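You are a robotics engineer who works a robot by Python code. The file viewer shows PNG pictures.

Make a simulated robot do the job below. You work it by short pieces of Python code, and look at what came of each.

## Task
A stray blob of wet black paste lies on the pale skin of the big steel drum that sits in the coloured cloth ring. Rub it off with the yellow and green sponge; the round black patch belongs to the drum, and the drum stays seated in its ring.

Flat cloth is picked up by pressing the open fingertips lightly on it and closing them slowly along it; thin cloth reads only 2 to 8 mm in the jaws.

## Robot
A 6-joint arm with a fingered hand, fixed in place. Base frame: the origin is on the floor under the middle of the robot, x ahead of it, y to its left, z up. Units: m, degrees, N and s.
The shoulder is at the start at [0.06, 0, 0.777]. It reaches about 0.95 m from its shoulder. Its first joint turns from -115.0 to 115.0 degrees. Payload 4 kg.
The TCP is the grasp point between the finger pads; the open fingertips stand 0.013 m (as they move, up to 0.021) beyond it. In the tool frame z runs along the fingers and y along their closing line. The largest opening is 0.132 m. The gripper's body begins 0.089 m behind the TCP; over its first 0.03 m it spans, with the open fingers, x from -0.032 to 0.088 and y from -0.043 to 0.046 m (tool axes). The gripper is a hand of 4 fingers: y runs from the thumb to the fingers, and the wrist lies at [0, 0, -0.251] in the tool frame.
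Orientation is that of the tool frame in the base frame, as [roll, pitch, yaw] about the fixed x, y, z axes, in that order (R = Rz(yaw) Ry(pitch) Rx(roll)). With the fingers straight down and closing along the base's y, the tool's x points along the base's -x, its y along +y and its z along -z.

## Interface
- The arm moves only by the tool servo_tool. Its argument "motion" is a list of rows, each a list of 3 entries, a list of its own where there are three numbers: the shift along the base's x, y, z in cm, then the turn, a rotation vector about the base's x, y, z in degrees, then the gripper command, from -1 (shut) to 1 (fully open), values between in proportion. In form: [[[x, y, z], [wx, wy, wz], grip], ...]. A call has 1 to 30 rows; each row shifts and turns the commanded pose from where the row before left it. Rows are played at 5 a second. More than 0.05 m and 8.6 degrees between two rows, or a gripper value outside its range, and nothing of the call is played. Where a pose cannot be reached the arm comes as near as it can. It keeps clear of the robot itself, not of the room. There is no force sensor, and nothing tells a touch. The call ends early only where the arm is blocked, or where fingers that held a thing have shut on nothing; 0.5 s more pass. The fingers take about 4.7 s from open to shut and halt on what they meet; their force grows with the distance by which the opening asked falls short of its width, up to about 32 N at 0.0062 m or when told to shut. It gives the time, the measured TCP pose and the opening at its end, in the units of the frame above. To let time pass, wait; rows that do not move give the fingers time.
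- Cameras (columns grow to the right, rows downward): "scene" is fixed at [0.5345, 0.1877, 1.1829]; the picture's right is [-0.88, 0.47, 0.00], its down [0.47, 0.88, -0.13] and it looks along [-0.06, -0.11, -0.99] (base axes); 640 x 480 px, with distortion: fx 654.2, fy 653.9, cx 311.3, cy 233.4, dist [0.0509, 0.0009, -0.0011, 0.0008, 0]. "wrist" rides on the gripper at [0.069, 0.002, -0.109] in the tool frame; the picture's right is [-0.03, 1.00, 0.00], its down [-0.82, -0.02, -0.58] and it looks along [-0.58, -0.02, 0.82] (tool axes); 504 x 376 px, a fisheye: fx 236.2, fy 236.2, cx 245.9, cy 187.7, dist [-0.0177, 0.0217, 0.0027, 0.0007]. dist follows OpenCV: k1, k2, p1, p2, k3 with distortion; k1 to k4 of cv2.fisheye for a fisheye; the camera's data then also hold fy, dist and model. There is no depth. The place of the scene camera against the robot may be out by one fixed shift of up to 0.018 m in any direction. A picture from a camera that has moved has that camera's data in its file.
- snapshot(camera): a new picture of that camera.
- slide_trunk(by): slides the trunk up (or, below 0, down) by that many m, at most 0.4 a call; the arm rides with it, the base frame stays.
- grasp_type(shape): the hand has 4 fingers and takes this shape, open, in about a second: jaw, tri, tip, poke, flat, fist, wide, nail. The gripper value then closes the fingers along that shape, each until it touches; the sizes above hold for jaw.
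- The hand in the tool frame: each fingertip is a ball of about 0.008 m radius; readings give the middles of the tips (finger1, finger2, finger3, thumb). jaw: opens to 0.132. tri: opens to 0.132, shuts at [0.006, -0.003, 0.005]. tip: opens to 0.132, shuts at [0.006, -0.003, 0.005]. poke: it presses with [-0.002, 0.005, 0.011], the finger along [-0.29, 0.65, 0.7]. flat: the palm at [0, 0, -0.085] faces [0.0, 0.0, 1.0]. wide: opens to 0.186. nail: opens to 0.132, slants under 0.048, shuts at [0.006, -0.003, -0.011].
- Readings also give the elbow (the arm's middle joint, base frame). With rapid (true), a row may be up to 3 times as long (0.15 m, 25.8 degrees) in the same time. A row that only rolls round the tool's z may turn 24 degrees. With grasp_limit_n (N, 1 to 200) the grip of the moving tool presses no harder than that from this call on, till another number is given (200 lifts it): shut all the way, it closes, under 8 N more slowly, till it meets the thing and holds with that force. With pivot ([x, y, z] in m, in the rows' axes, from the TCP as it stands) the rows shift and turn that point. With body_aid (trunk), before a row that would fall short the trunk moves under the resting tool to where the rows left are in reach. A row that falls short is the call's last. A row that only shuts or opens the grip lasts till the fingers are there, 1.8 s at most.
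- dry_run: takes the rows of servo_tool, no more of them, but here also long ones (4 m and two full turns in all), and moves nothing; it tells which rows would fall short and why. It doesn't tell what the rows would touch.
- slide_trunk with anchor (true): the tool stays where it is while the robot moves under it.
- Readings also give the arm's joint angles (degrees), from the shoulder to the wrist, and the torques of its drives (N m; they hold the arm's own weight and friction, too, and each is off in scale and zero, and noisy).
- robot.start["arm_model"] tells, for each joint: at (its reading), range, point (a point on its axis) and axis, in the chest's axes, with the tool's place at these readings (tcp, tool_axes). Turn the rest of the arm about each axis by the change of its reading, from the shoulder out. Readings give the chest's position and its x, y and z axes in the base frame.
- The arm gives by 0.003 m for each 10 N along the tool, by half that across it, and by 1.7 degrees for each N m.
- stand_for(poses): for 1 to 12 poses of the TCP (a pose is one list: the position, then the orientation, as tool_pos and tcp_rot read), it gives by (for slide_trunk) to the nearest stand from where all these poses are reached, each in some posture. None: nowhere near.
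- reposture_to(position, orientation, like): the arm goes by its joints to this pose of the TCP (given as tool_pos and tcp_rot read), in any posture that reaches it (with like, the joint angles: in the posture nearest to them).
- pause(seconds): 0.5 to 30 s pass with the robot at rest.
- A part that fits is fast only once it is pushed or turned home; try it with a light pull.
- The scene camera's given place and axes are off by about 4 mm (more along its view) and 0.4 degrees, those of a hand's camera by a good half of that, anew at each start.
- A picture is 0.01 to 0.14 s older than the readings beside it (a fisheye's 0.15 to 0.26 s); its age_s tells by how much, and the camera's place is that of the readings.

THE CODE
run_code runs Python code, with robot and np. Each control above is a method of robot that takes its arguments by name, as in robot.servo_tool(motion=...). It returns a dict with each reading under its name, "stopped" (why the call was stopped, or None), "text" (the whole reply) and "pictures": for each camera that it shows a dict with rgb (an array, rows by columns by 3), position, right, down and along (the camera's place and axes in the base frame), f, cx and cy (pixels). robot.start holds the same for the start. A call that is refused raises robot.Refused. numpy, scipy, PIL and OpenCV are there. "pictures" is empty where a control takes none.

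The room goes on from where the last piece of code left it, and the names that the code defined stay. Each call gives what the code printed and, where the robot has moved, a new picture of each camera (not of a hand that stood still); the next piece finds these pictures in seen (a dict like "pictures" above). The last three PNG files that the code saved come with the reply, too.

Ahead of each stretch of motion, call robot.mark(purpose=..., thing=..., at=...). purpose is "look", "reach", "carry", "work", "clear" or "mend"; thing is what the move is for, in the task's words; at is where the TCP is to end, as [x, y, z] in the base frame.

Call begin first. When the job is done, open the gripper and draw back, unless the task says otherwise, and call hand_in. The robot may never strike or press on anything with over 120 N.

Request:
begin()

```text
The code runs in /workdir/runs/start0.
t: 0.0
tool_pos: [0.3167, 0.2231, 0.6218]
tcp_rot: [180.0, 0.0, -179.9]
opening: 0.1319
shape: jaw
fingertips: [[0.0177, 0.0744, 0.0048], [-0.0171, 0.074, 0.0047], [-0.0179, -0.0743, 0.0047], [0.0184, -0.0746, 0.0054]]
joint angles: [-41.0, 21.2, 0.0, 132.8, 0.0, 26.0, -49.0]
joint torques: [-0.49, -12.02, 0.18, -2.84, -0.01, -0.13, -0.02]
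elbow: [0.1951, 0.1131, 1.127]
trunk travel left (down, up): [-0.484, 0.506]
chest position: [0.0003, 0.0001, 0.7769]
chest axes: [[1.0, -0.0004, 0.0], [0.0004, 1.0, 0.0], [0.0, 0.0, 1.0]]
at 0 s; pictures: scene, wrist
```

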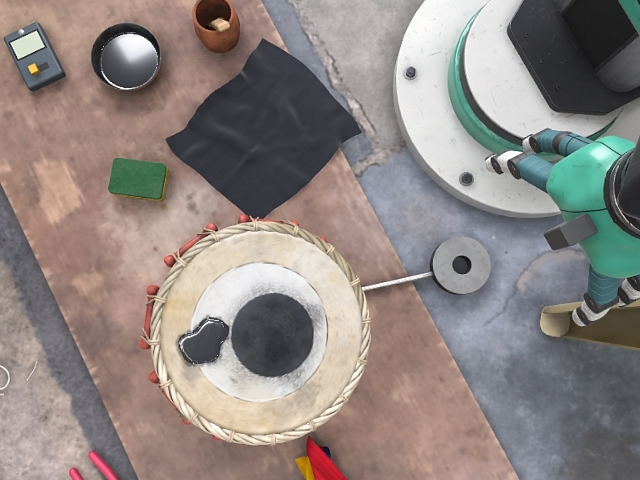

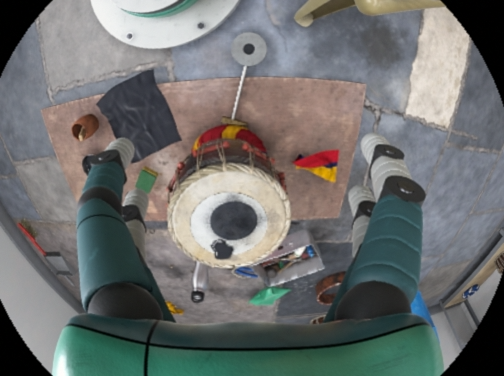

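```python
from PIL import Image
import cv2, json
s=robot.start
print(s.keys())
for k,v in s.items():
    if k not in('pictures',): print(k, v)
for c,p in s['pictures'].items():
    print(c,{k:v for k,v in p.items() if k!='rgb'})
def up(rgb,name,box=None,k=2):
    im=Image.fromarray(rgb)
    if box: im=im.crop(box)
    im=im.resize((int(im.width*k),int(im.height*k)),Image.BICUBIC); im.save(name)
P0=s['pictures']
up(P0['scene']['rgb'],'a.png',None,2)
up(P0['wrist']['rgb'],'b.png',(60,20,380,320),4)
```

```text
dict_keys(['stopped', 'text', 't', 'tool_pos', 'tcp_rot', 'opening', 'shape', 'fingertips', 'joint angles', 'joint torques', 'elbow', 'trunk travel left (down, up)', 'chest position', 'chest axes', 'pictures', 'arm_model'])
stopped None
text t: 0.0
tool_pos: [0.3167, 0.2231, 0.6218]
tcp_rot: [180.0, 0.0, -179.9]
opening: 0.1319
shape: jaw
fingertips: [[0.0177, 0.0744, 0.0048], [-0.0171, 0.074, 0.0047], [-0.0179, -0.0743, 0.0047], [0.0184, -0.0746, 0.0054]]
joint angles: [-41.0, 21.2, 0.0, 132.8, 0.0, 26.0, -49.0]
joint torques: [-0.49, -12.02, 0.18, -2.84, -0.01, -0.13, -0.02]
elbow: [0.1951, 0.1131, 1.127]
trunk travel left (down, up): [-0.484, 0.506]
chest position: [0.0003, 0.0001, 0.7769]
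chest axes: [[1.0, -0.0004, 0.0], [0.0004, 1.0, 0.0], [0.0, 0.0, 1.0]]
t 0.0
tool_pos [0.3167, 0.2231, 0.6218]
tcp_rot [180.0, 0.0, -179.9]
opening 0.1319
shape jaw
fingertips [[0.0177, 0.0744, 0.0048], [-0.0171, 0.074, 0.0047], [-0.0179, -0.0743, 0.0047], [0.0184, -0.0746, 0.0054]]
joint angles [-41.0, 21.2, 0.0, 132.8, 0.0, 26.0, -49.0]
joint torques [-0.49, -12.02, 0.18, -2.84, -0.01, -0.13, -0.02]
elbow [0.1951, 0.1131, 1.127]
trunk travel left (down, up) [-0.484, 0.506]
chest position [0.0003, 0.0001, 0.7769]
chest axes [[1.0, -0.0004, 0.0], [0.0004, 1.0, 0.0], [0.0, 0.0, 1.0]]
arm_model {'at': [-40.97, 21.23, 0.0, 132.77, 0.0, 26.0, -49.01], 'range': [[-112.0, 112.0], [-18.0, 155.0], [0.0, 0.0], [2.0, 147.0], [-164.0, 164.0], [-115.0, 115.0], [-172.0, 172.0]], 'point': [[0.06, 0.0, -0.1], [0.06, 0.0, 0.0], [0.092, 0.0278, 0.109], [0.1928, 0.1153, 0.3499], [0.2499, 0.1649, 0.2799], [0.3174, 0.2236, 0.0964], [0.3174, 0.2235, 0.0264]], 'axis': [[0.0, 0.0, -1.0], [-0.6557, 0.7551, 0.0], [0.0, 0.0, 0.0], [-0.6557, 0.7551, 0.0], [0.331, 0.2874, -0.8988], [-0.6557, 0.7551, 0.0], [-0.0001, 0.0, -1.0]], 'slides': [False, False, False, False, False, False, False], 'tcp': [0.3174, 0.2235, -0.1549], 'tool_axes': [[-1.0, 0.0004, 0.0001], [0.0004, 1.0, 0.0], [-0.0001, 0.0, -1.0]]}
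scene {'position': array([0.5345, 0.1877, 1.1829]), 'right': array([-0.8828,  0.4698,  0.    ]), 'down': array([ 0.4658,  0.8754, -0.1293]), 'along': array([-0.0607, -0.1142, -0.9916]), 'f': 654.2, 'cx': 311.3, 'cy': 233.4, 'fy': 653.9, 'dist': array([ 0.0509,  0.0009, -0.0011,  0.0008,  0.    ]), 'model': 'radial', 'age_s': 0.025}
wrist {'position': array([0.2486, 0.2251, 0.7333]), 'right': array([ 0.0252,  0.9997, -0.0015]), 'down': array([ 0.8169, -0.0198,  0.5765]), 'along': array([ 0.5764, -0.0157, -0.8171]), 'f': 236.2, 'cx': 245.9, 'cy': 187.7, 'fy': 236.2, 'dist': array([-0.0177,  0.0217,  0.0027,  0.0007]), 'model': 'fisheye', 'age_s': 0.176}
at 0 s; pictures: a.png, b.png
```

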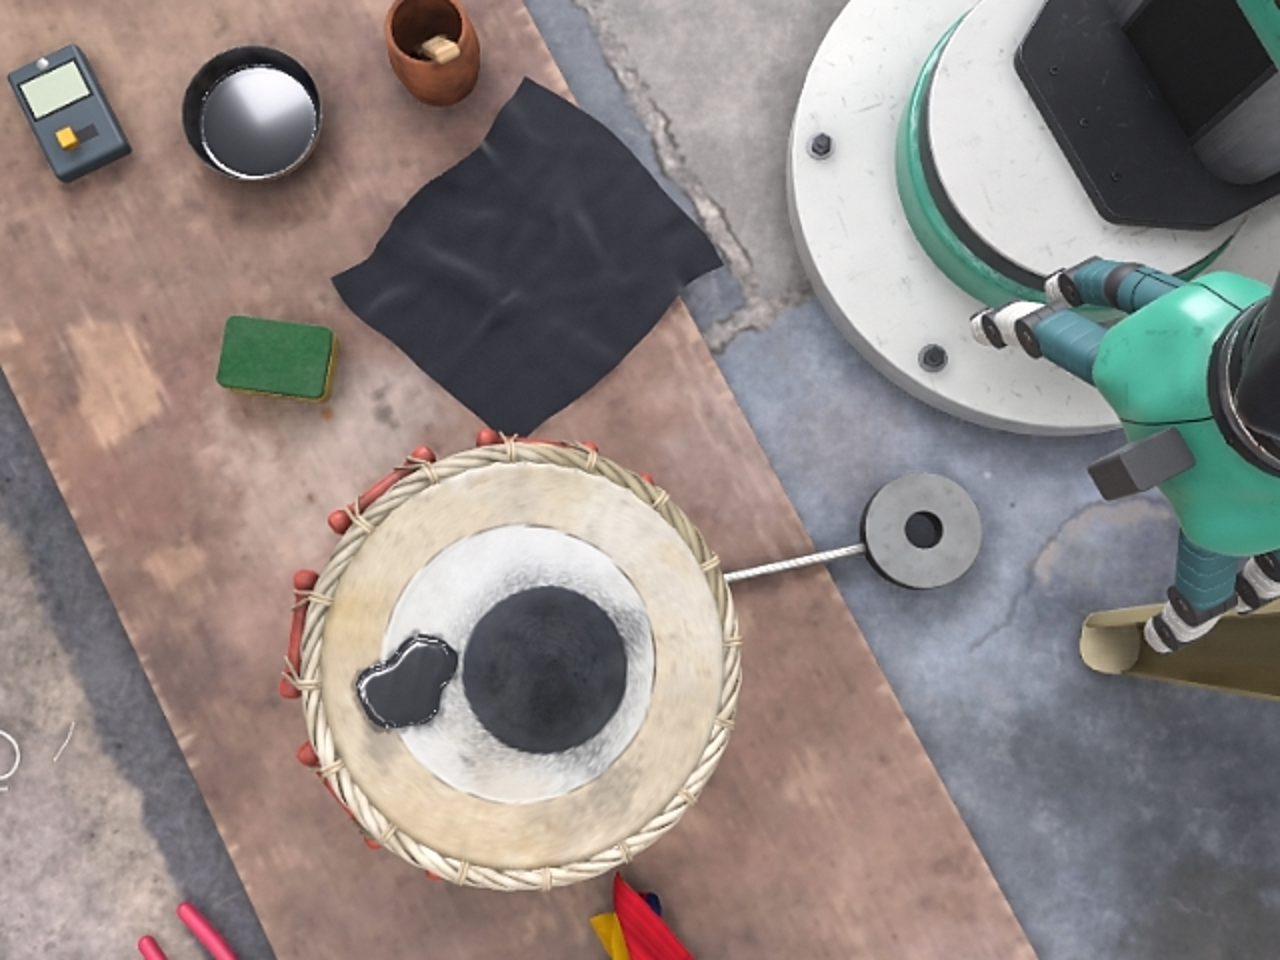

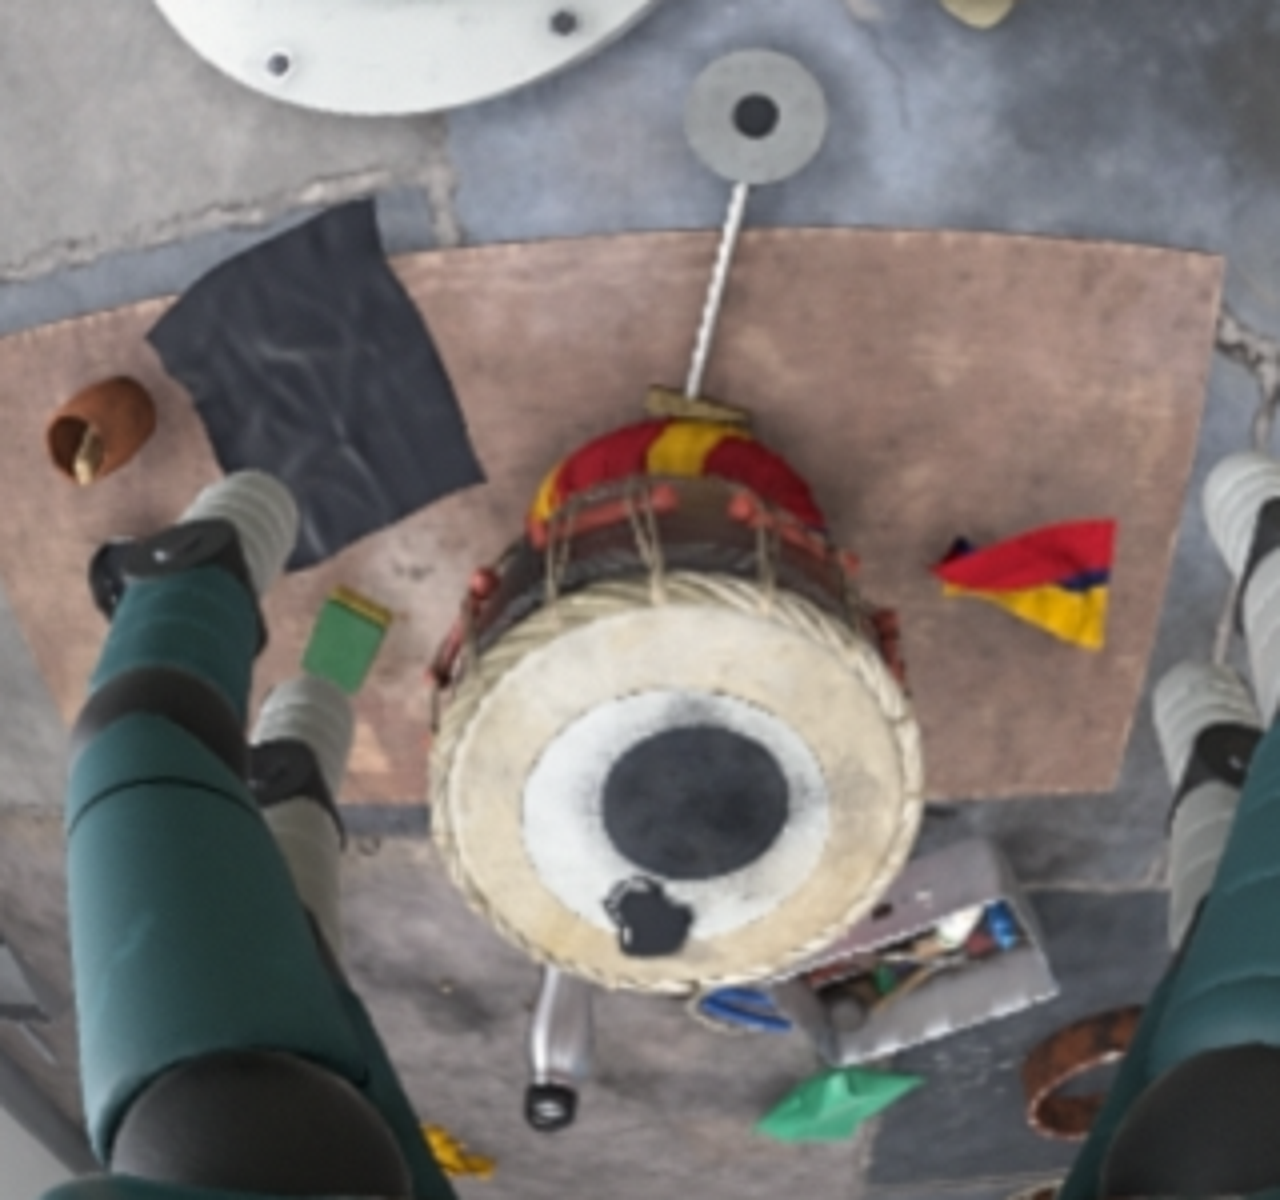

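```python
from scipy.spatial.transform import Rotation as Rot
from scipy.optimize import least_squares
def KD(p): return np.array([[p['f'],0,p['cx']],[0,p.get('fy',p['f']),p['cy']],[0,0,1.]]),np.array(p['dist'],float)
def Rm(p): return np.array([p['right'],p['down'],p['along']]).T
def rays(p,uv):
    uv=np.array(uv,float).reshape(-1,1,2);K,D=KD(p)
    n=(cv2.fisheye.undistortPoints(uv,K,D) if p['model']=='fisheye' else cv2.undistortPoints(uv,K,D)).reshape(-1,2)
    d=np.c_[n,np.ones(len(n))]@Rm(p).T
    return d/np.linalg.norm(d,axis=1)[:,None]
def proj(p,X):
    X=np.array(X,float).reshape(-1,3);K,D=KD(p)
    c=((X-p['position'])@np.linalg.inv(Rm(p)).T).reshape(-1,1,3)
    if p['model']=='fisheye': return cv2.fisheye.projectPoints(c,np.zeros(3),np.zeros(3),K,D)[0].reshape(-1,2)
    return cv2.projectPoints(c,np.zeros(3),np.zeros(3),K,D)[0].reshape(-1,2)
def onz(p,uv,z):
    d=rays(p,uv);return p['position']+d*((z-p['position'][2])/d[:,2])[:,None]
def onpl(p,uv,c,n):
    d=rays(p,uv);return p['position']+d*(((c-p['position'])@n)/(d@n))[:,None]
def tri(obs):
    A=np.zeros((3,3));b=np.zeros(3);L=[]
    for p,uv in obs:
        d=rays(p,uv)[0];M=np.eye(3)-np.outer(d,d);A+=M;b+=M@p['position'];L.append((M,p['position']))
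    X=np.linalg.solve(A,b);return X.round(4),[round(float(np.linalg.norm(M@(X-o))),4) for M,o in L]
S0,W0=P0['scene'],P0['wrist']
def s2(u,v): return ((u+.5)/2-.5,(v+.5)/2-.5)
def w4(u,v): return (60+(u+.5)/4-.5,20+(v+.5)/4-.5)
for n,a,b in [('patch',(545,669),(696,801)),('blob',(408,684),(651,918)),('weight',(923,529),(756,116)),('bolt1',(821,146),(279,64)),('bolt2',(933,357),(564,21)),('cloth1',(722,263),(373,199)),('cloth2',(526,78),(147,337)),('sp1',(333,328),(330,598)),('sp2',(324,398),(386,626)),('flagtip',(616,873),(934,572))]:
    print(n,tri([(S0,s2(*a)),(W0,w4(*b))]))
up(S0['rgb'],'a.png',(90,140,190,220),10)
up(S0['rgb'],'b.png',(130,205,390,455),4)
up(W0['rgb'],'c.png',(155,110,305,280),7)
```

```text
patch (array([0.5861, 0.1861, 0.3704]), [0.0043, 0.0043])
blob (array([0.6617, 0.1559, 0.3872]), [0.0048, 0.0048])
weight (array([0.2644, 0.2287, 0.0614]), [0.0024, 0.0024])
bolt1 (array([ 0.1816, -0.1074,  0.0679]), [0.0052, 0.0052])
bolt2 (array([0.1883, 0.1041, 0.0754]), [0.0035, 0.0035])
cloth1 (array([ 0.2995, -0.064 ,  0.026 ]), [0.0053, 0.0053])
cloth2 (array([ 0.3777, -0.3013,  0.0262]), [0.0072, 0.0072])
sp1 (array([ 0.6358, -0.1646,  0.0532]), [0.0074, 0.0074])
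sp2 (array([ 0.6698, -0.1149,  0.0509]), [0.0052, 0.0052])
flagtip (array([0.6299, 0.3638, 0.0541]), [0.0079, 0.0079])
at 0 s; pictures: a.png, b.png, c.png
```

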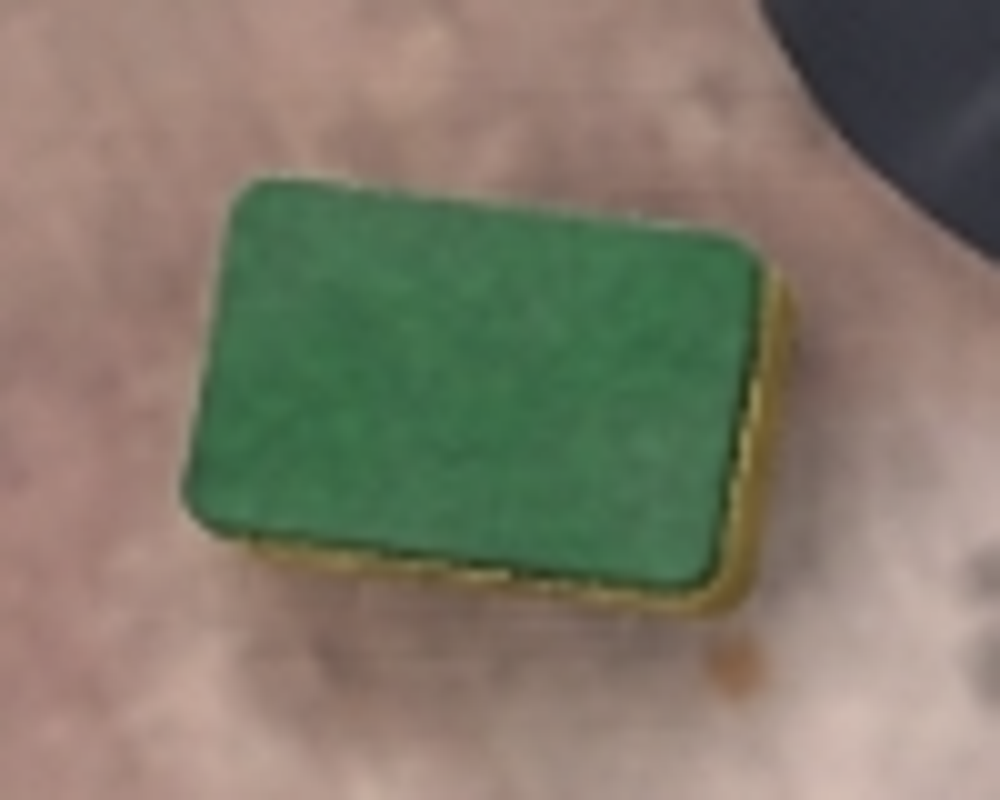

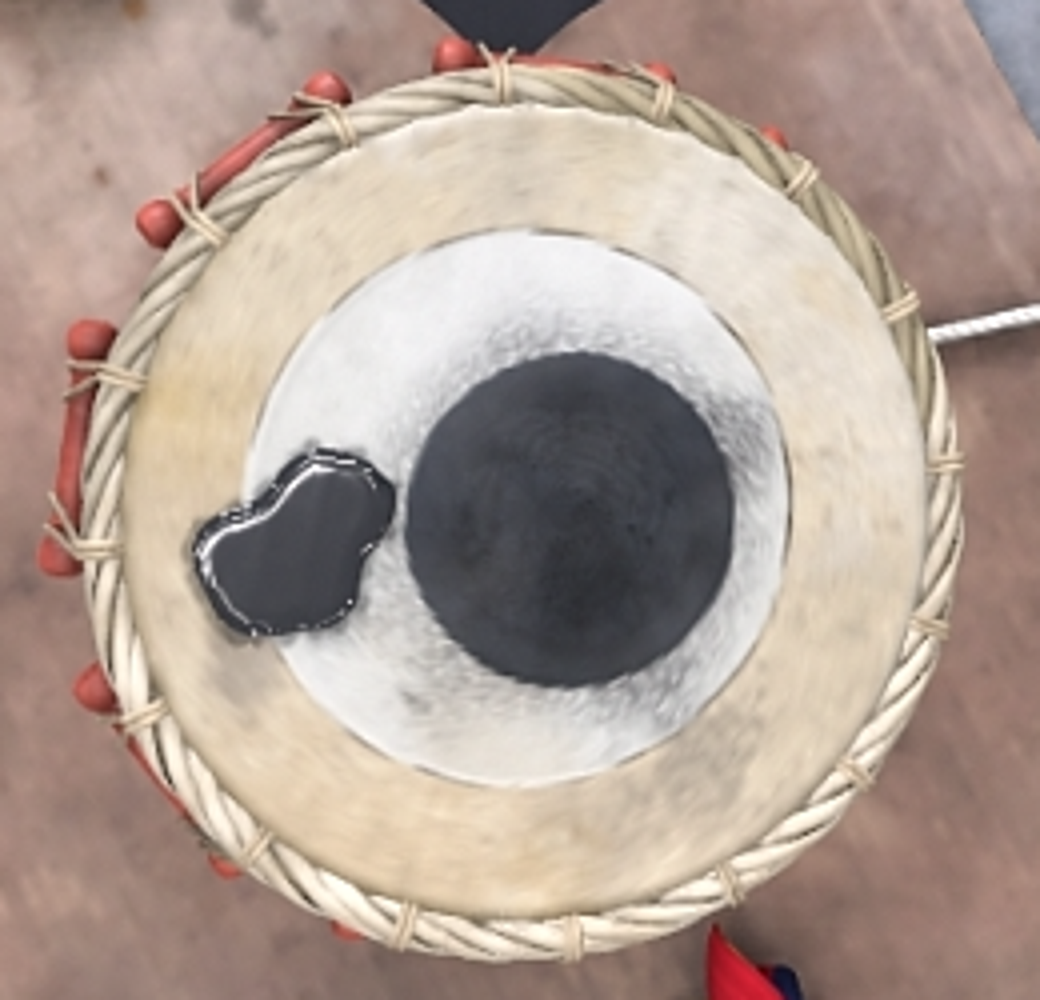

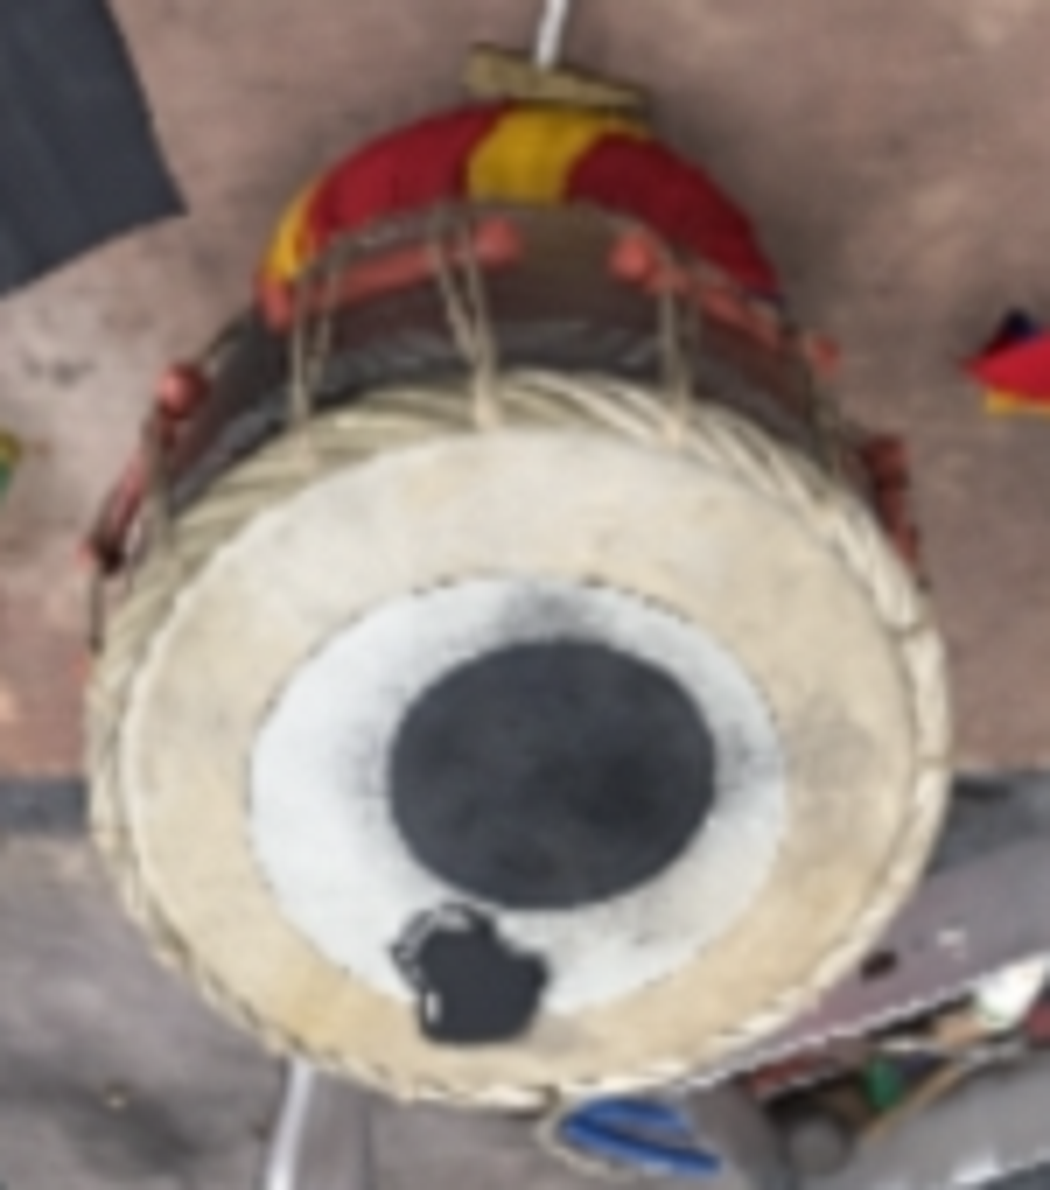

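```python
from scipy.ndimage import map_coordinates, gaussian_filter
def edge_pts(img,c,ax,ay,sign,rng=4,n=72):
    out=[]
    for t in np.linspace(0,2*np.pi,n,endpoint=False):
        p=np.array([c[0]+ax*np.cos(t),c[1]+ay*np.sin(t)]);d=np.array([np.cos(t)/ax,np.sin(t)/ay]);d/=np.linalg.norm(d)
        ss=np.arange(-rng,rng+.01,.1);q=p+ss[:,None]*d
        v=map_coordinates(img,[q[:,1],q[:,0]],order=3);g=np.gradient(v)*sign;i=np.argmax(g)
        if 0<i<len(ss)-1: out.append(q[i])
    return np.array(out)
def gray(p): return gaussian_filter(p['rgb'].astype(float).mean(2),.6)
def yel(p): 
    a=p['rgb'].astype(float);return gaussian_filter((a[...,0]-a[...,2])/(a.mean(2)+20),.7)
eS_p=edge_pts(gray(S0),(272.2,334.3),41,42,1); eW_p=edge_pts(gray(W0),(233.5,220),23,19.3,1,3)
eS_i=edge_pts(yel(S0),(259,331.5),68,69.5,1); eW_i=edge_pts(yel(W0),(228.5,223.5),38.3,32,1,3)
def nrm(a,b): n=np.array([a,b,1.]);return n/np.linalg.norm(n)
def sh(p,d,w=(0,0,0)):
    q=dict(p);q['position']=p['position']+d;R=Rot.from_rotvec(w)
    for k in('right','down','along'): q[k]=R.apply(p[k])
    return q
pairs=[((923,529),(756,116),None),((821,146),(279,64),None),((933,357),(564,21),None),((722,263),(373,199),0.004),((526,78),(147,337),0.006),((616,873),(934,572),None)]
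def res(x):
    S=sh(S0,x[:3]);n=nrm(*x[3:5]);c=x[5:8];r=[]
    cp=np.array([x[9],x[10],0]);cp[2]=c[2]-(n[:2]@(cp[:2]-c[:2]))/n[2]
    for p,e,cc,rr,sg in[(S,eS_i,c,x[8],.0006),(W0,eW_i,c,x[8],.001),(S,eS_p,cp,x[11],.0004),(W0,eW_p,cp,x[11],.0007)]:
        r+=list((np.linalg.norm(onpl(p,e,c,n)-cc,axis=1)-rr)/sg)
    for a,b,z in pairs:
        d1=rays(S,s2(*a))[0];d2=rays(W0,w4(*b))[0];m=np.cross(d1,d2);m/=np.linalg.norm(m)
        r.append((S['position']-W0['position'])@m/.002)
        if z is not None: r+=list((onz(S,s2(*a),z)-onz(W0,w4(*b),z))[0,:2]/.003)
    r+=list(x[:3]/.01)
    return np.array(r)
f=least_squares(res,[0,0,0,0,0,.6,.175,.37,.085,.586,.186,.05],loss='soft_l1',x_scale=.01)
print(f.x.round(4),np.median(abs(f.fun)),f.fun[-13:].round(1), np.degrees(np.arccos(nrm(*f.x[3:5])[2])))
S=sh(S0,f.x[:3])
cs=np.array([(238,170),(770,238),(712,592),(178,530)])/10+[90,140]-.45
for z in(.03,.04):
    X=onz(S,cs,z);print(X.round(4),X.mean(0),np.linalg.norm(X-np.roll(X,1,0),axis=1),np.degrees(np.arctan2(*(X[0]-X[1]+X[3]-X[2])[[1,0]])))
Rt=Rot.from_euler('xyz',s['tcp_rot'],degrees=True)
tips=Rt.apply(s['fingertips'])+s['tool_pos']
im=cv2.resize(S0['rgb'][110:350,460:640],None,fx=5,fy=5,interpolation=cv2.INTER_CUBIC)
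for P,col in((S0,(255,0,0)),(S,(0,255,0))):
    for q in proj(P,tips): cv2.circle(im,tuple(((q-[460,110]+.5)*5).astype(int)),int(5*654*.008/.58),col,1)
Image.fromarray(im).save('a.png')
print(robot.stand_for(poses=[[.69,-.175,.025,180,0,145],[.69,-.175,.25,180,0,145],[.66,.16,.41,180,-10,180],[.68,-.1,.47,180,0,180]]))
```

```text
[ 0.0091  0.007  -0.0027 -0.1472  0.1206  0.6062  0.1782  0.3695  0.0839
  0.5946  0.1891  0.0509] 0.520597393422681 [-1.5 -0.6 -1.7 -0.3 -0.7  0.7  1.5 -2.1  0.5  5.2  0.9  0.7 -0.3] 10.773148880703102
[[ 0.7211 -0.2269  0.03  ]
 [ 0.6429 -0.1715  0.03  ]
 [ 0.6807 -0.1186  0.03  ]
 [ 0.7592 -0.1729  0.03  ]] [ 0.70098015 -0.1724691   0.03      ] [0.06608008 0.09590425 0.06501542 0.09543121] -34.967722671768556
[[ 0.7196 -0.2232  0.04  ]
 [ 0.642  -0.1683  0.04  ]
 [ 0.6795 -0.1159  0.04  ]
 [ 0.7573 -0.1697  0.04  ]] [ 0.6996119  -0.16927675  0.04      ] [0.06550556 0.09507044 0.06445016 0.09460151] -34.96772267176852
{'stopped': None, 'text': 'by: None', 'by': None, 'pictures': {}}
at 0 s; pictures: scene, wrist, a.png
```

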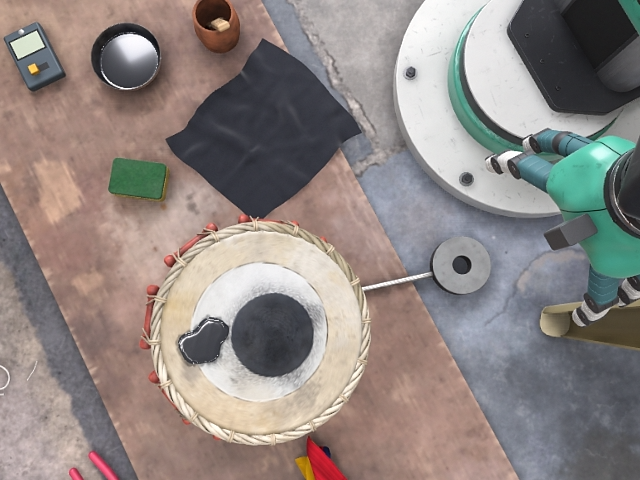

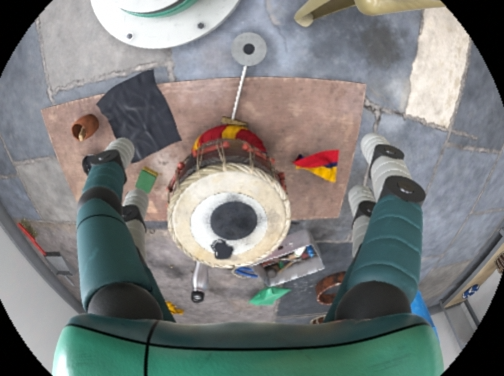

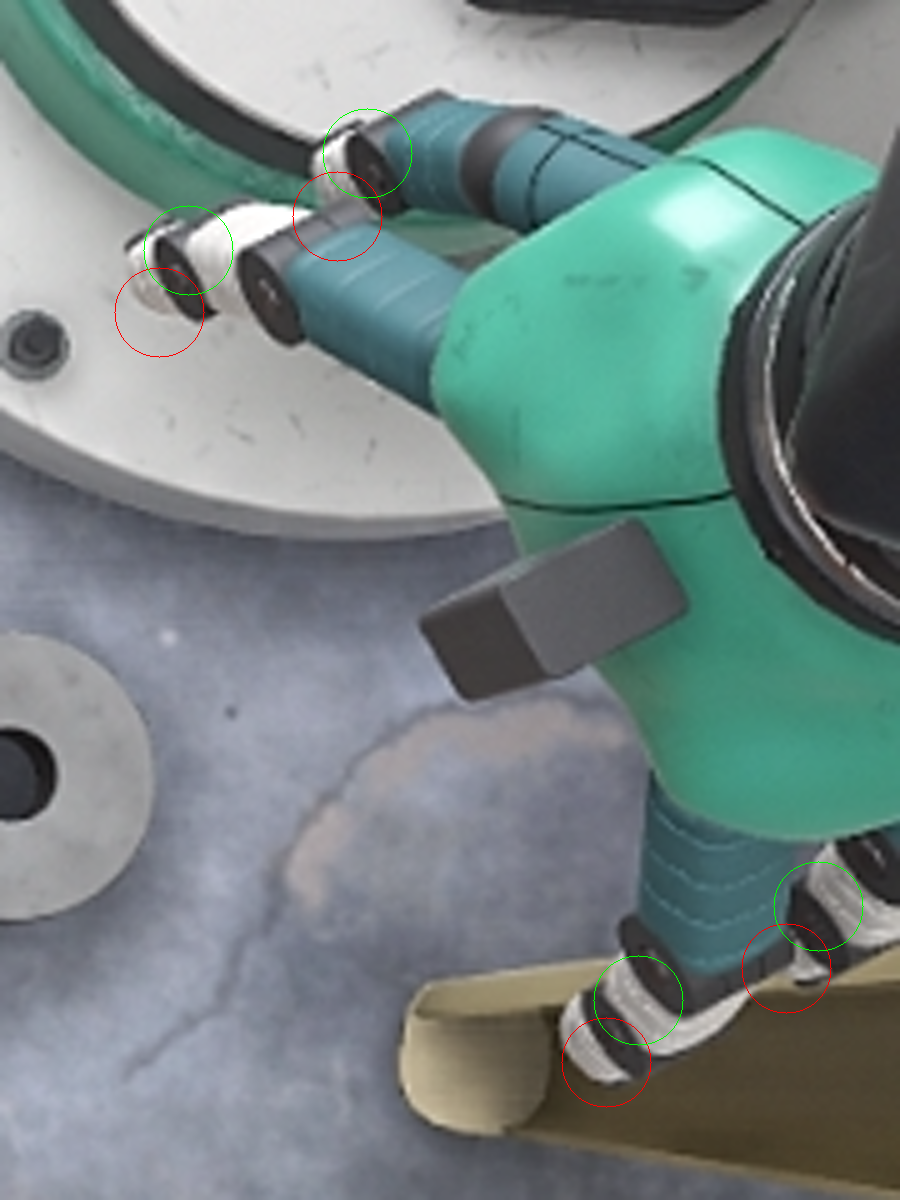

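```python
for p in [[.70,-.17,.025,180,0,145],[.70,-.17,.12,180,0,145],[.70,-.17,.25,180,0,145],[.67,.16,.41,180,0,180],[.62,-.1,.47,180,0,180]]:
    print(p,robot.stand_for(poses=[p])['text'])
n=nrm(*f.x[3:5])
def ori(n,yaw):
    z=-n;x=np.array([np.cos(np.radians(yaw)),np.sin(np.radians(yaw)),0]);x-=z*(x@z);x/=np.linalg.norm(x)
    return Rot.from_matrix(np.c_[x,np.cross(z,x),z])
e=list(ori(n,160).as_euler('xyz',degrees=True));print(e)
print(robot.stand_for(poses=[[.67,.16,.41]+e,[.69,.22,.41]+e,[.70,-.17,.025,180,0,145]])['text'])
print(robot.stand_for(poses=[[.67,.16,.45]+e,[.70,-.17,.025,180,0,145]])['text'])
print(robot.dry_run(motion=[[[38,-39,-35],[0,0,-35],1],[[0,0,-25],[0,0,0],1]])['text'])
am=s['arm_model'];pt=np.array(am['point']);print(np.linalg.norm(pt[3]-pt[1]),np.linalg.norm(pt[5]-pt[3]))
```

```text
[0.7, -0.17, 0.025, 180, 0, 145] by: None
[0.7, -0.17, 0.12, 180, 0, 145] by: None
[0.7, -0.17, 0.25, 180, 0, 145] by: None
[0.67, 0.16, 0.41, 180, 0, 180] by: -0.1
[0.62, -0.1, 0.47, 180, 0, 180] by: 0.0
[np.float64(-176.33948026131358), np.float64(10.13910897625251), np.float64(160.64524398426)]
by: None
by: None
would fall short: row 1, 2 (row 1: the arm is stretched; short by 0.014 m and 1.0 degrees; the last pose is in reach with the trunk moved by -0.3 m; with body_aid the robot looks for a place from which the rows are in reach)
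fingertips at the last pose, as now bent (base frame): [[0.725, -0.096, 0.017], [0.755, -0.116, 0.017], [0.67, -0.237, 0.017], [0.64, -0.217, 0.017]]
0.39161197632350314 0.3025166111141668
at 0 s; pictures: scene, wrist
```

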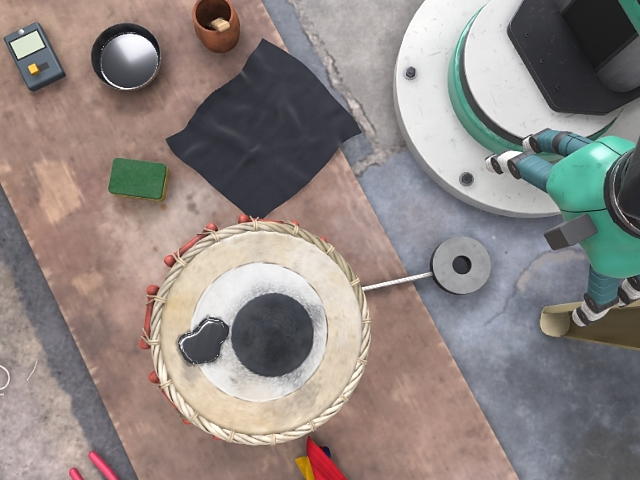

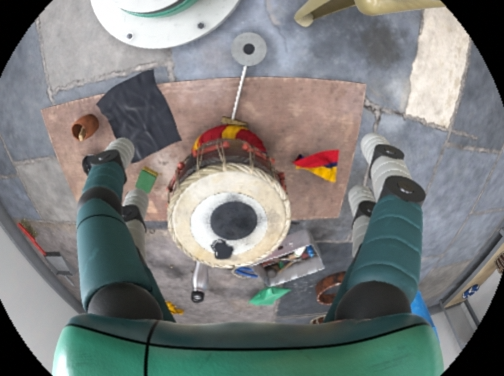

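```python
last=s
def RR(r): return Rot.from_euler('xyz',r['tcp_rot'],degrees=True)
def gv(o): return float(np.clip(o/.132*2-1,-1,1))
def rows(dp,dw,g0,g1,n):
    t=np.linspace(0,1,n+1);u=t*t*(3-2*t);d=np.diff(u)
    return [[(np.array(dp)*100*k).tolist(),(np.array(dw)*k).tolist(),float(g0+(g1-g0)*t[i+1])] for i,k in enumerate(d)]
def rows_to(p,R,g0,g1,n):
    return rows(np.array(p)-last['tool_pos'],np.degrees((R*RR(last).inv()).as_rotvec()),g0,g1,n)
Z=np.array([0,0,1.])
m=rows_to([.697,-.170,.49],ori(Z,145),1,gv(.10),18)
d=robot.dry_run(motion=m);print(d['text'])
if 'would fall short' not in d['text'] or 'none' in d['text'].lower():
    robot.mark(purpose='reach',thing='yellow and green sponge',at=[.70,-.17,.03])
    last=robot.servo_tool(motion=m);print(last['text'])
    W1=robot.snapshot(camera='wrist')['pictures']['wrist'];S1=robot.snapshot(camera='scene')['pictures']['scene'];r1=last
    if not last['stopped']:
        last=robot.slide_trunk(by=-.38);print(last['text'])
```

```text
every row is in reach
fingertips at the last pose, as now bent (base frame): [[0.726, -0.099, 0.485], [0.755, -0.119, 0.485], [0.67, -0.24, 0.485], [0.641, -0.22, 0.485]]
t: 4.1
tool_pos: [0.6967, -0.1697, 0.4895]
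tcp_rot: [179.8, 0.2, 145.0]
opening: 0.0962
shape: jaw
fingertips: [[0.0181, 0.0572, 0.0054], [-0.0181, 0.0583, 0.0045], [-0.0183, -0.0576, 0.0044], [0.0179, -0.0577, 0.0051]]
joint angles: [15.0, 71.8, 0.0, 49.1, 0.2, 58.9, -70.1]
joint torques: [-0.49, -25.32, 0.58, -5.01, 0.0, -0.3, -0.03]
elbow: [0.4277, -0.1009, 0.8637]
joints allow a turn about the tool's z of: [240.0, -100.0]
trunk travel left (down, up): [-0.484, 0.506]
chest position: [0.0003, 0.0001, 0.7769]
chest axes: [[1.0, 0.0, 0.0001], [0.0, 1.0, 0.0], [-0.0001, 0.0, 1.0]]
t: 8.9
tool_pos: [0.6971, -0.1696, 0.1107]
tcp_rot: [179.8, 0.2, 145.0]
opening: 0.0963
shape: jaw
fingertips: [[0.0181, 0.0572, 0.0054], [-0.0181, 0.0583, 0.0045], [-0.0183, -0.0576, 0.0044], [0.0179, -0.0577, 0.0051]]
joint angles: [14.9, 71.7, 0.0, 49.3, 0.2, 58.7, -70.1]
joint torques: [-0.14, -23.79, 0.14, -5.29, 0.03, -0.23, 0.05]
elbow: [0.4283, -0.1013, 0.4829]
trunk travel left (down, up): [-0.104, 0.886]
chest position: [-0.0016, -0.0, 0.3975]
chest axes: [[1.0, 0.0, 0.0], [0.0, 1.0, 0.0], [0.0, 0.0, 1.0]]
at 9 s; pictures: scene, wrist
```

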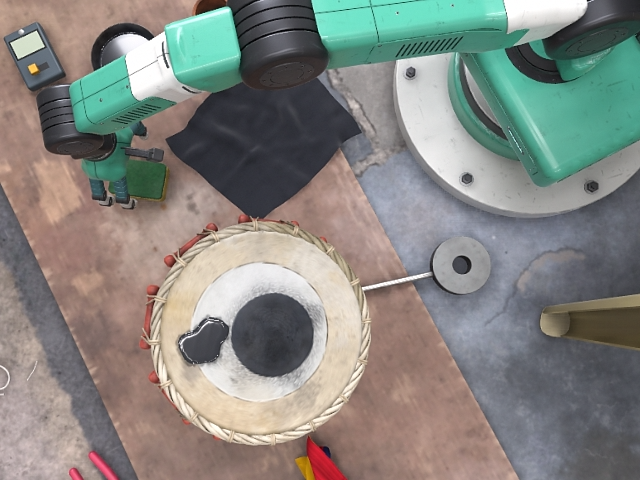

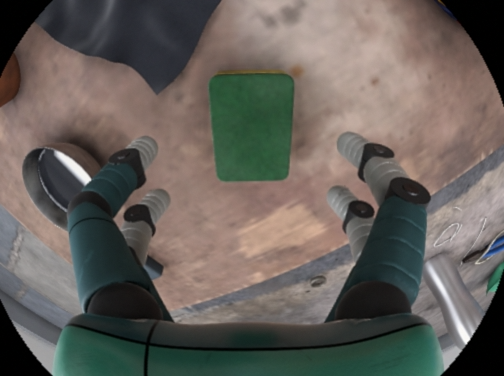

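```python
W2,S2=seen['wrist'],seen['scene'];r2=last
up(W2['rgb'],'a.png',(140,20,340,200),6)
up(W1['rgb'],'b.png',None,2.5)
up(W1['rgb'],'c.png',(190,20,310,120),10)
for p in (W0,W1,W2): print({k:v for k,v in p.items() if k in('position','right','down','along')})
```

```text
{'position': array([0.2486, 0.2251, 0.7333]), 'right': array([ 0.0252,  0.9997, -0.0015]), 'down': array([ 0.8169, -0.0198,  0.5765]), 'along': array([ 0.5764, -0.0157, -0.8171])}
{'position': array([ 0.6418, -0.1283,  0.6002]), 'right': array([0.5938, 0.8046, 0.0038]), 'down': array([ 0.6541, -0.4856,  0.58  ]), 'along': array([ 0.4685, -0.3419, -0.8147])}
{'position': array([ 0.6411, -0.1282,  0.2213]), 'right': array([0.5939, 0.8045, 0.004 ]), 'down': array([ 0.6539, -0.4855,  0.5803]), 'along': array([ 0.4688, -0.342 , -0.8144])}
at 9 s; pictures: a.png, b.png, c.png
```

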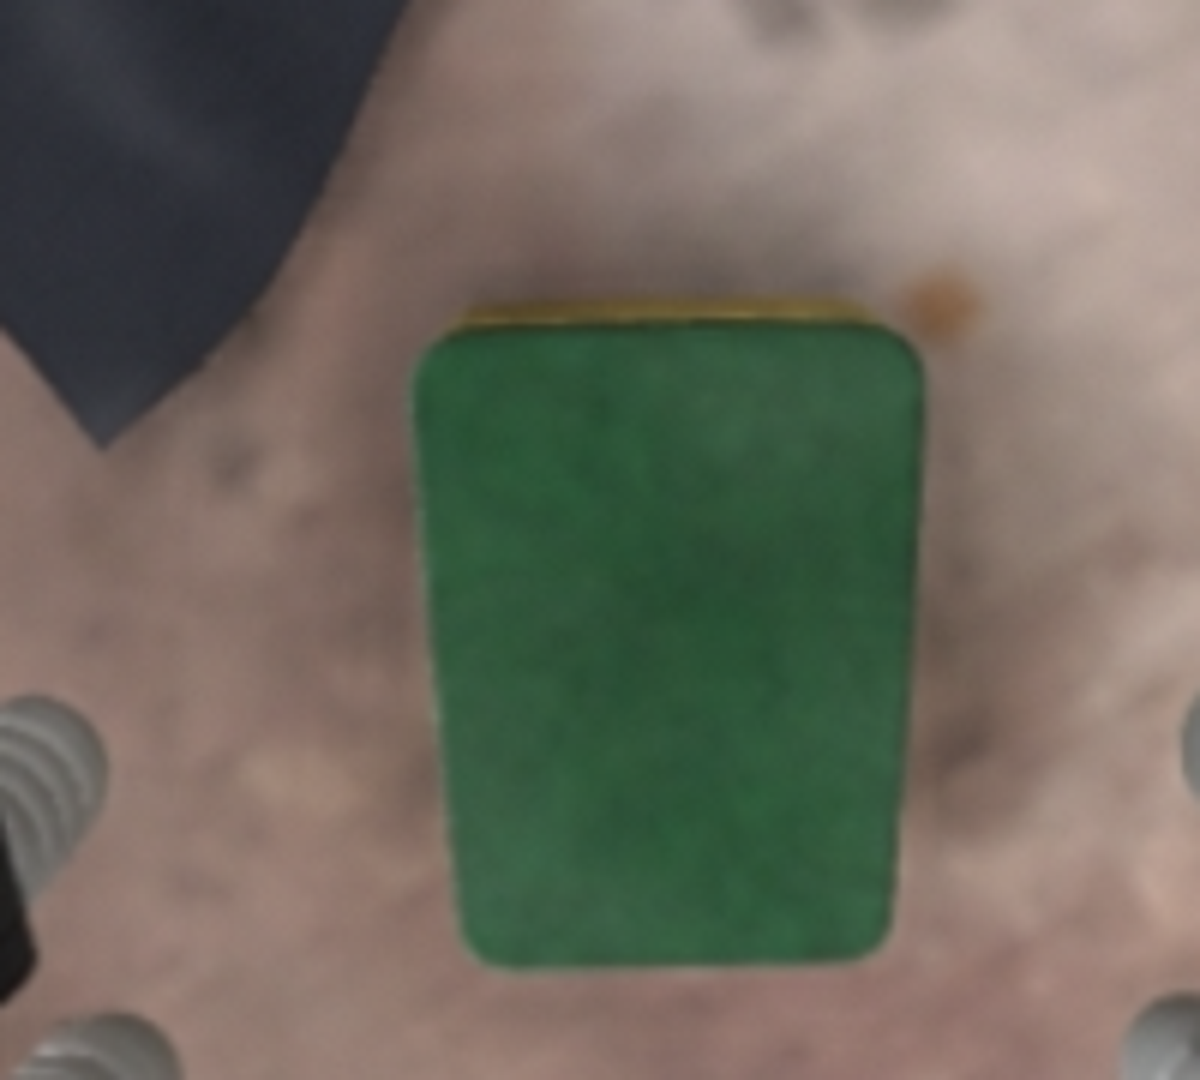

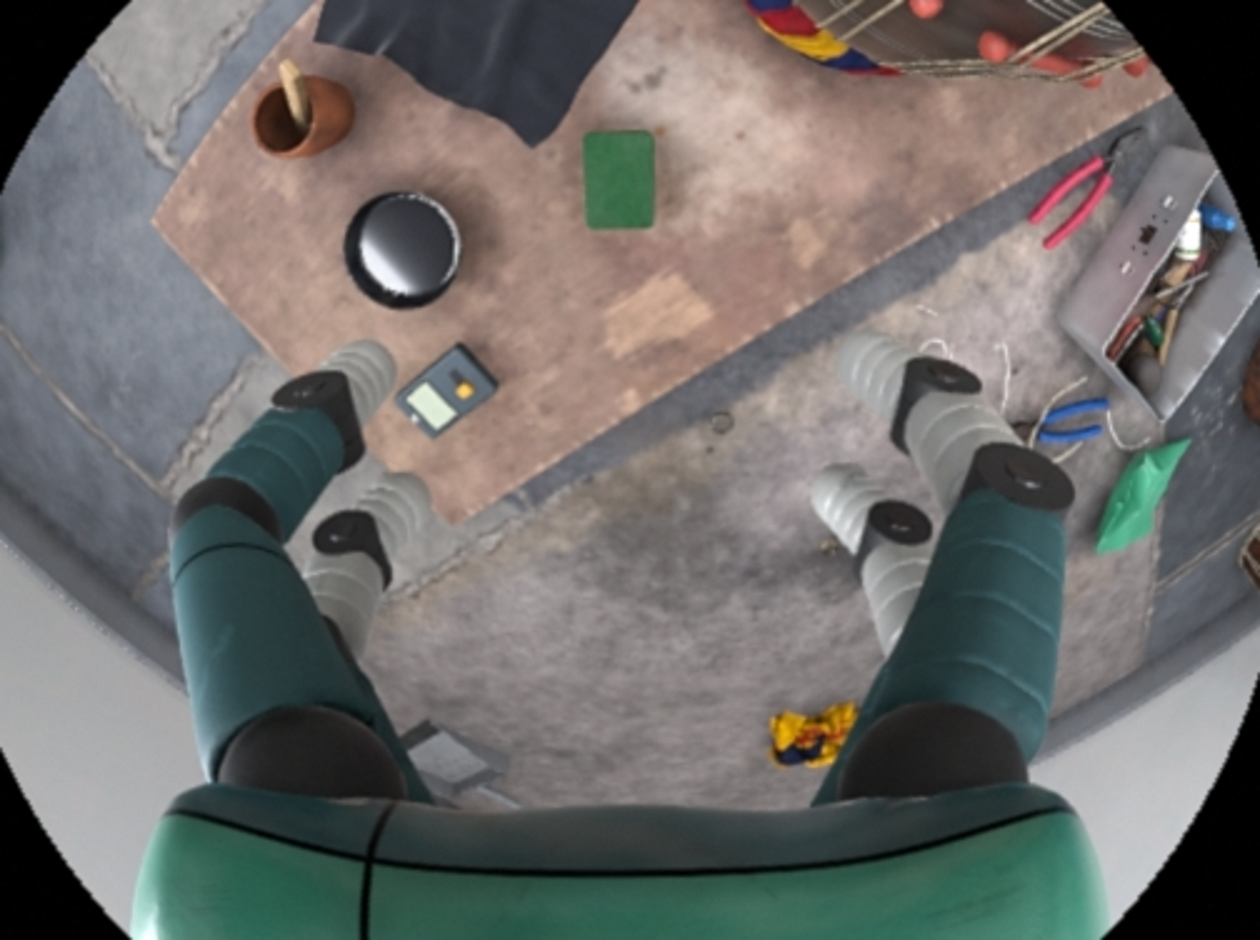

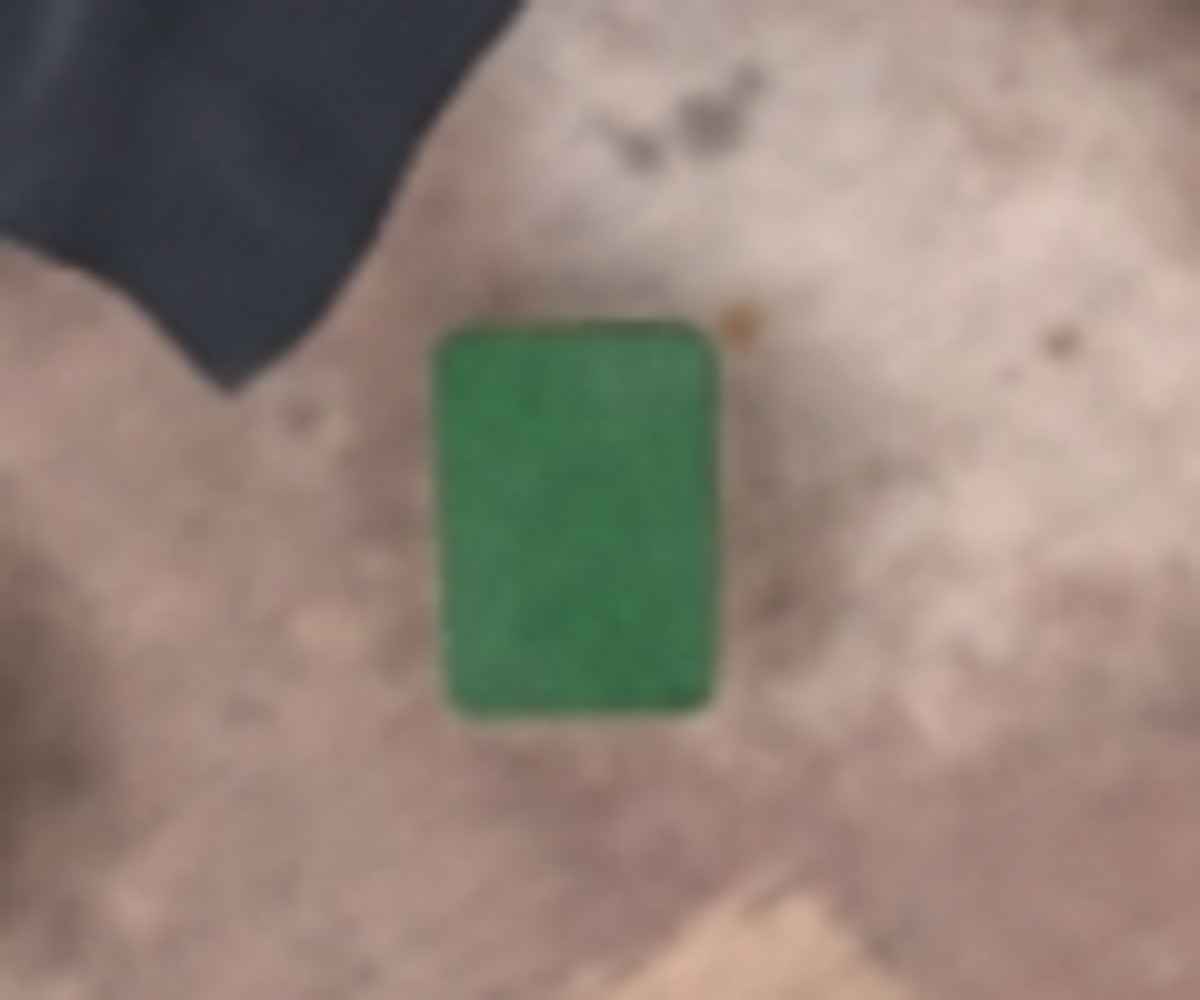

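```python
def green_contour(p,box,k=8):
    a=p['rgb'][box[1]:box[3],box[0]:box[2]].astype(np.float32)
    a=cv2.resize(a,None,fx=k,fy=k,interpolation=cv2.INTER_CUBIC)
    g=cv2.GaussianBlur(a[...,1]-a[...,0],(0,0),k*.4)
    c=max(cv2.findContours((g>14).astype(np.uint8),cv2.RETR_EXTERNAL,cv2.CHAIN_APPROX_NONE)[0],key=cv2.contourArea)[:,0]
    return (c+.5)/k-.5+box[:2]
C={'W2':(W2,green_contour(W2,(190,55,310,195))),'W1':(W1,green_contour(W1,(220,40,275,105))),'S':(S,green_contour(S0,(95,145,180,210)))}
for z in(.025,.035,.045,.055):
    for k,(p,c) in C.items():
        X=(onz(p,c,z)[:,:2]*1000).astype(np.float32);r=cv2.minAreaRect(X)
        print(z,k,np.round(r[0],1),np.round(r[1],1),round(r[2],1),round(cv2.contourArea(X)**.5,2))
def cr(u,v,b,k): return (b[0]+(u+.5)/k-.5,b[1]+(v+.5)/k-.5)
print(tri([(W2,cr(942,305,(140,20),6)),(W1,cr(741,325,(190,20),10))]))
print(tri([(W2,cr(103,450,(140,20),6)),(W1,cr(231,398,(190,20),10))]))
print(tri([(W2,(318,281)),(W1,cr(721,422,(0,0),2.5))]))
print(onz(S,cr(738,667,(90,140),10),.004),onz(W2,cr(942,305,(140,20),6),.004))
# thickness from scene: near short edge top and bottom
for zt in(.035,.045):
  for zb in (0,.005,.01):
    a=onz(S,cr(742,410,(90,140),10),zt)[0];b=onz(S,cr(778,440,(90,140),10),zb)[0]
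    a2=onz(W2,cr(670,322,(140,20),6),zt-.005)[0];b2=onz(W2,cr(670,297,(140,20),6),zb)[0]
    u=np.array([-.819,.574,0]);print(zt,zb,round((b-a)@u,4),round((b2-a2)@u,4))
```

```text
0.025 W2 [ 707.9 -170.4] [ 70.9 104.3] 55.0 85.13
0.025 W1 [ 703.8 -167.5] [65.7 96.1] 54.6 78.25
0.025 S [ 701.7 -173.8] [65.7 96. ] 54.8 78.2
0.035 W2 [ 704.5 -168.2] [67.3 99. ] 55.0 80.79
0.035 W1 [ 702.7 -166.8] [64.5 94.4] 54.6 76.89
0.035 S [ 700.3 -170.7] [65.1 95.2] 54.8 77.53
0.045 W2 [ 701.1 -166.1] [63.6 93.7] 55.0 76.45
0.045 W1 [ 701.6 -166.1] [63.4 92.7] 54.6 75.53
0.045 S [ 698.9 -167.5] [64.5 94.4] 54.8 76.85
0.055 W2 [ 697.7 -163.9] [60.  88.3] 55.0 72.12
0.055 W1 [ 700.6 -165.4] [62.2 91.1] 54.6 74.17
0.055 S [ 697.6 -164.3] [64.  93.5] 54.8 76.17
(array([ 0.6876, -0.1065,  0.0104]), [0.0006, 0.0006])
(array([ 0.629 , -0.2126,  0.0279]), [0.0004, 0.0004])
(array([ 0.9999, -0.2352,  0.0092]), [0.0002, 0.0002])
[[ 0.68580756 -0.11109156  0.004     ]] [[ 0.68876111 -0.10536378  0.004     ]]
0.035 0 -0.0015 -0.0
0.035 0.005 -0.0003 0.0005
0.035 0.01 0.0009 0.0011
0.045 0 -0.0041 -0.0014
0.045 0.005 -0.0028 -0.0008
0.045 0.01 -0.0016 -0.0002
at 9 s; pictures: none, as the robot has not moved
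```

```python
def samp(p,X,sig=0):
    uv=proj(p,X.reshape(-1,3));g=p['rgb'].astype(float).mean(2)
    if sig: g=gaussian_filter(g,sig)
    return map_coordinates(g,[uv[:,1],uv[:,0]],order=1).reshape(X.shape[:-1])
def match(pa,pb,box,zs,sa=1.6):
    u,v=np.meshgrid(np.arange(box[0],box[2]),np.arange(box[1],box[3]));uv=np.c_[u.ravel(),v.ravel()]
    A=gaussian_filter(pa['rgb'].astype(float).mean(2),sa)[box[1]:box[3],box[0]:box[2]];A=A-gaussian_filter(A,9);o=[]
    for z in zs:
        B=samp(pb,onz(pa,uv,z).reshape(u.shape+(3,)));B=B-gaussian_filter(B,9);o.append(np.corrcoef(A.ravel(),B.ravel())[0,1])
    i=int(np.argmax(o));return round(zs[i],4),round(o[i],2)
zs=np.arange(-.01,.03,.001)
for nme,b in [('mat',(190,190,320,255)),('mat',(310,20,430,125)),('mat',(225,2,330,60)),('mat',(400,60,490,140)),('mat',(25,70,125,130)),('floor',(270,285,335,315))]:
    print(nme,match(W2,W1,b,zs))
up(W0['rgb'],'a.png',(125,155,170,200),20)
up(S2['rgb'],'b.png',(70,110,190,220),8)
```

```text
mat (np.float64(0.014), np.float64(0.98))
mat (np.float64(0.014), np.float64(0.96))
mat (np.float64(0.017), np.float64(0.97))
mat (np.float64(0.013), np.float64(0.67))
mat (np.float64(0.014), np.float64(0.94))
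floor (np.float64(0.008), np.float64(0.41))
at 9 s; pictures: a.png, b.png
```

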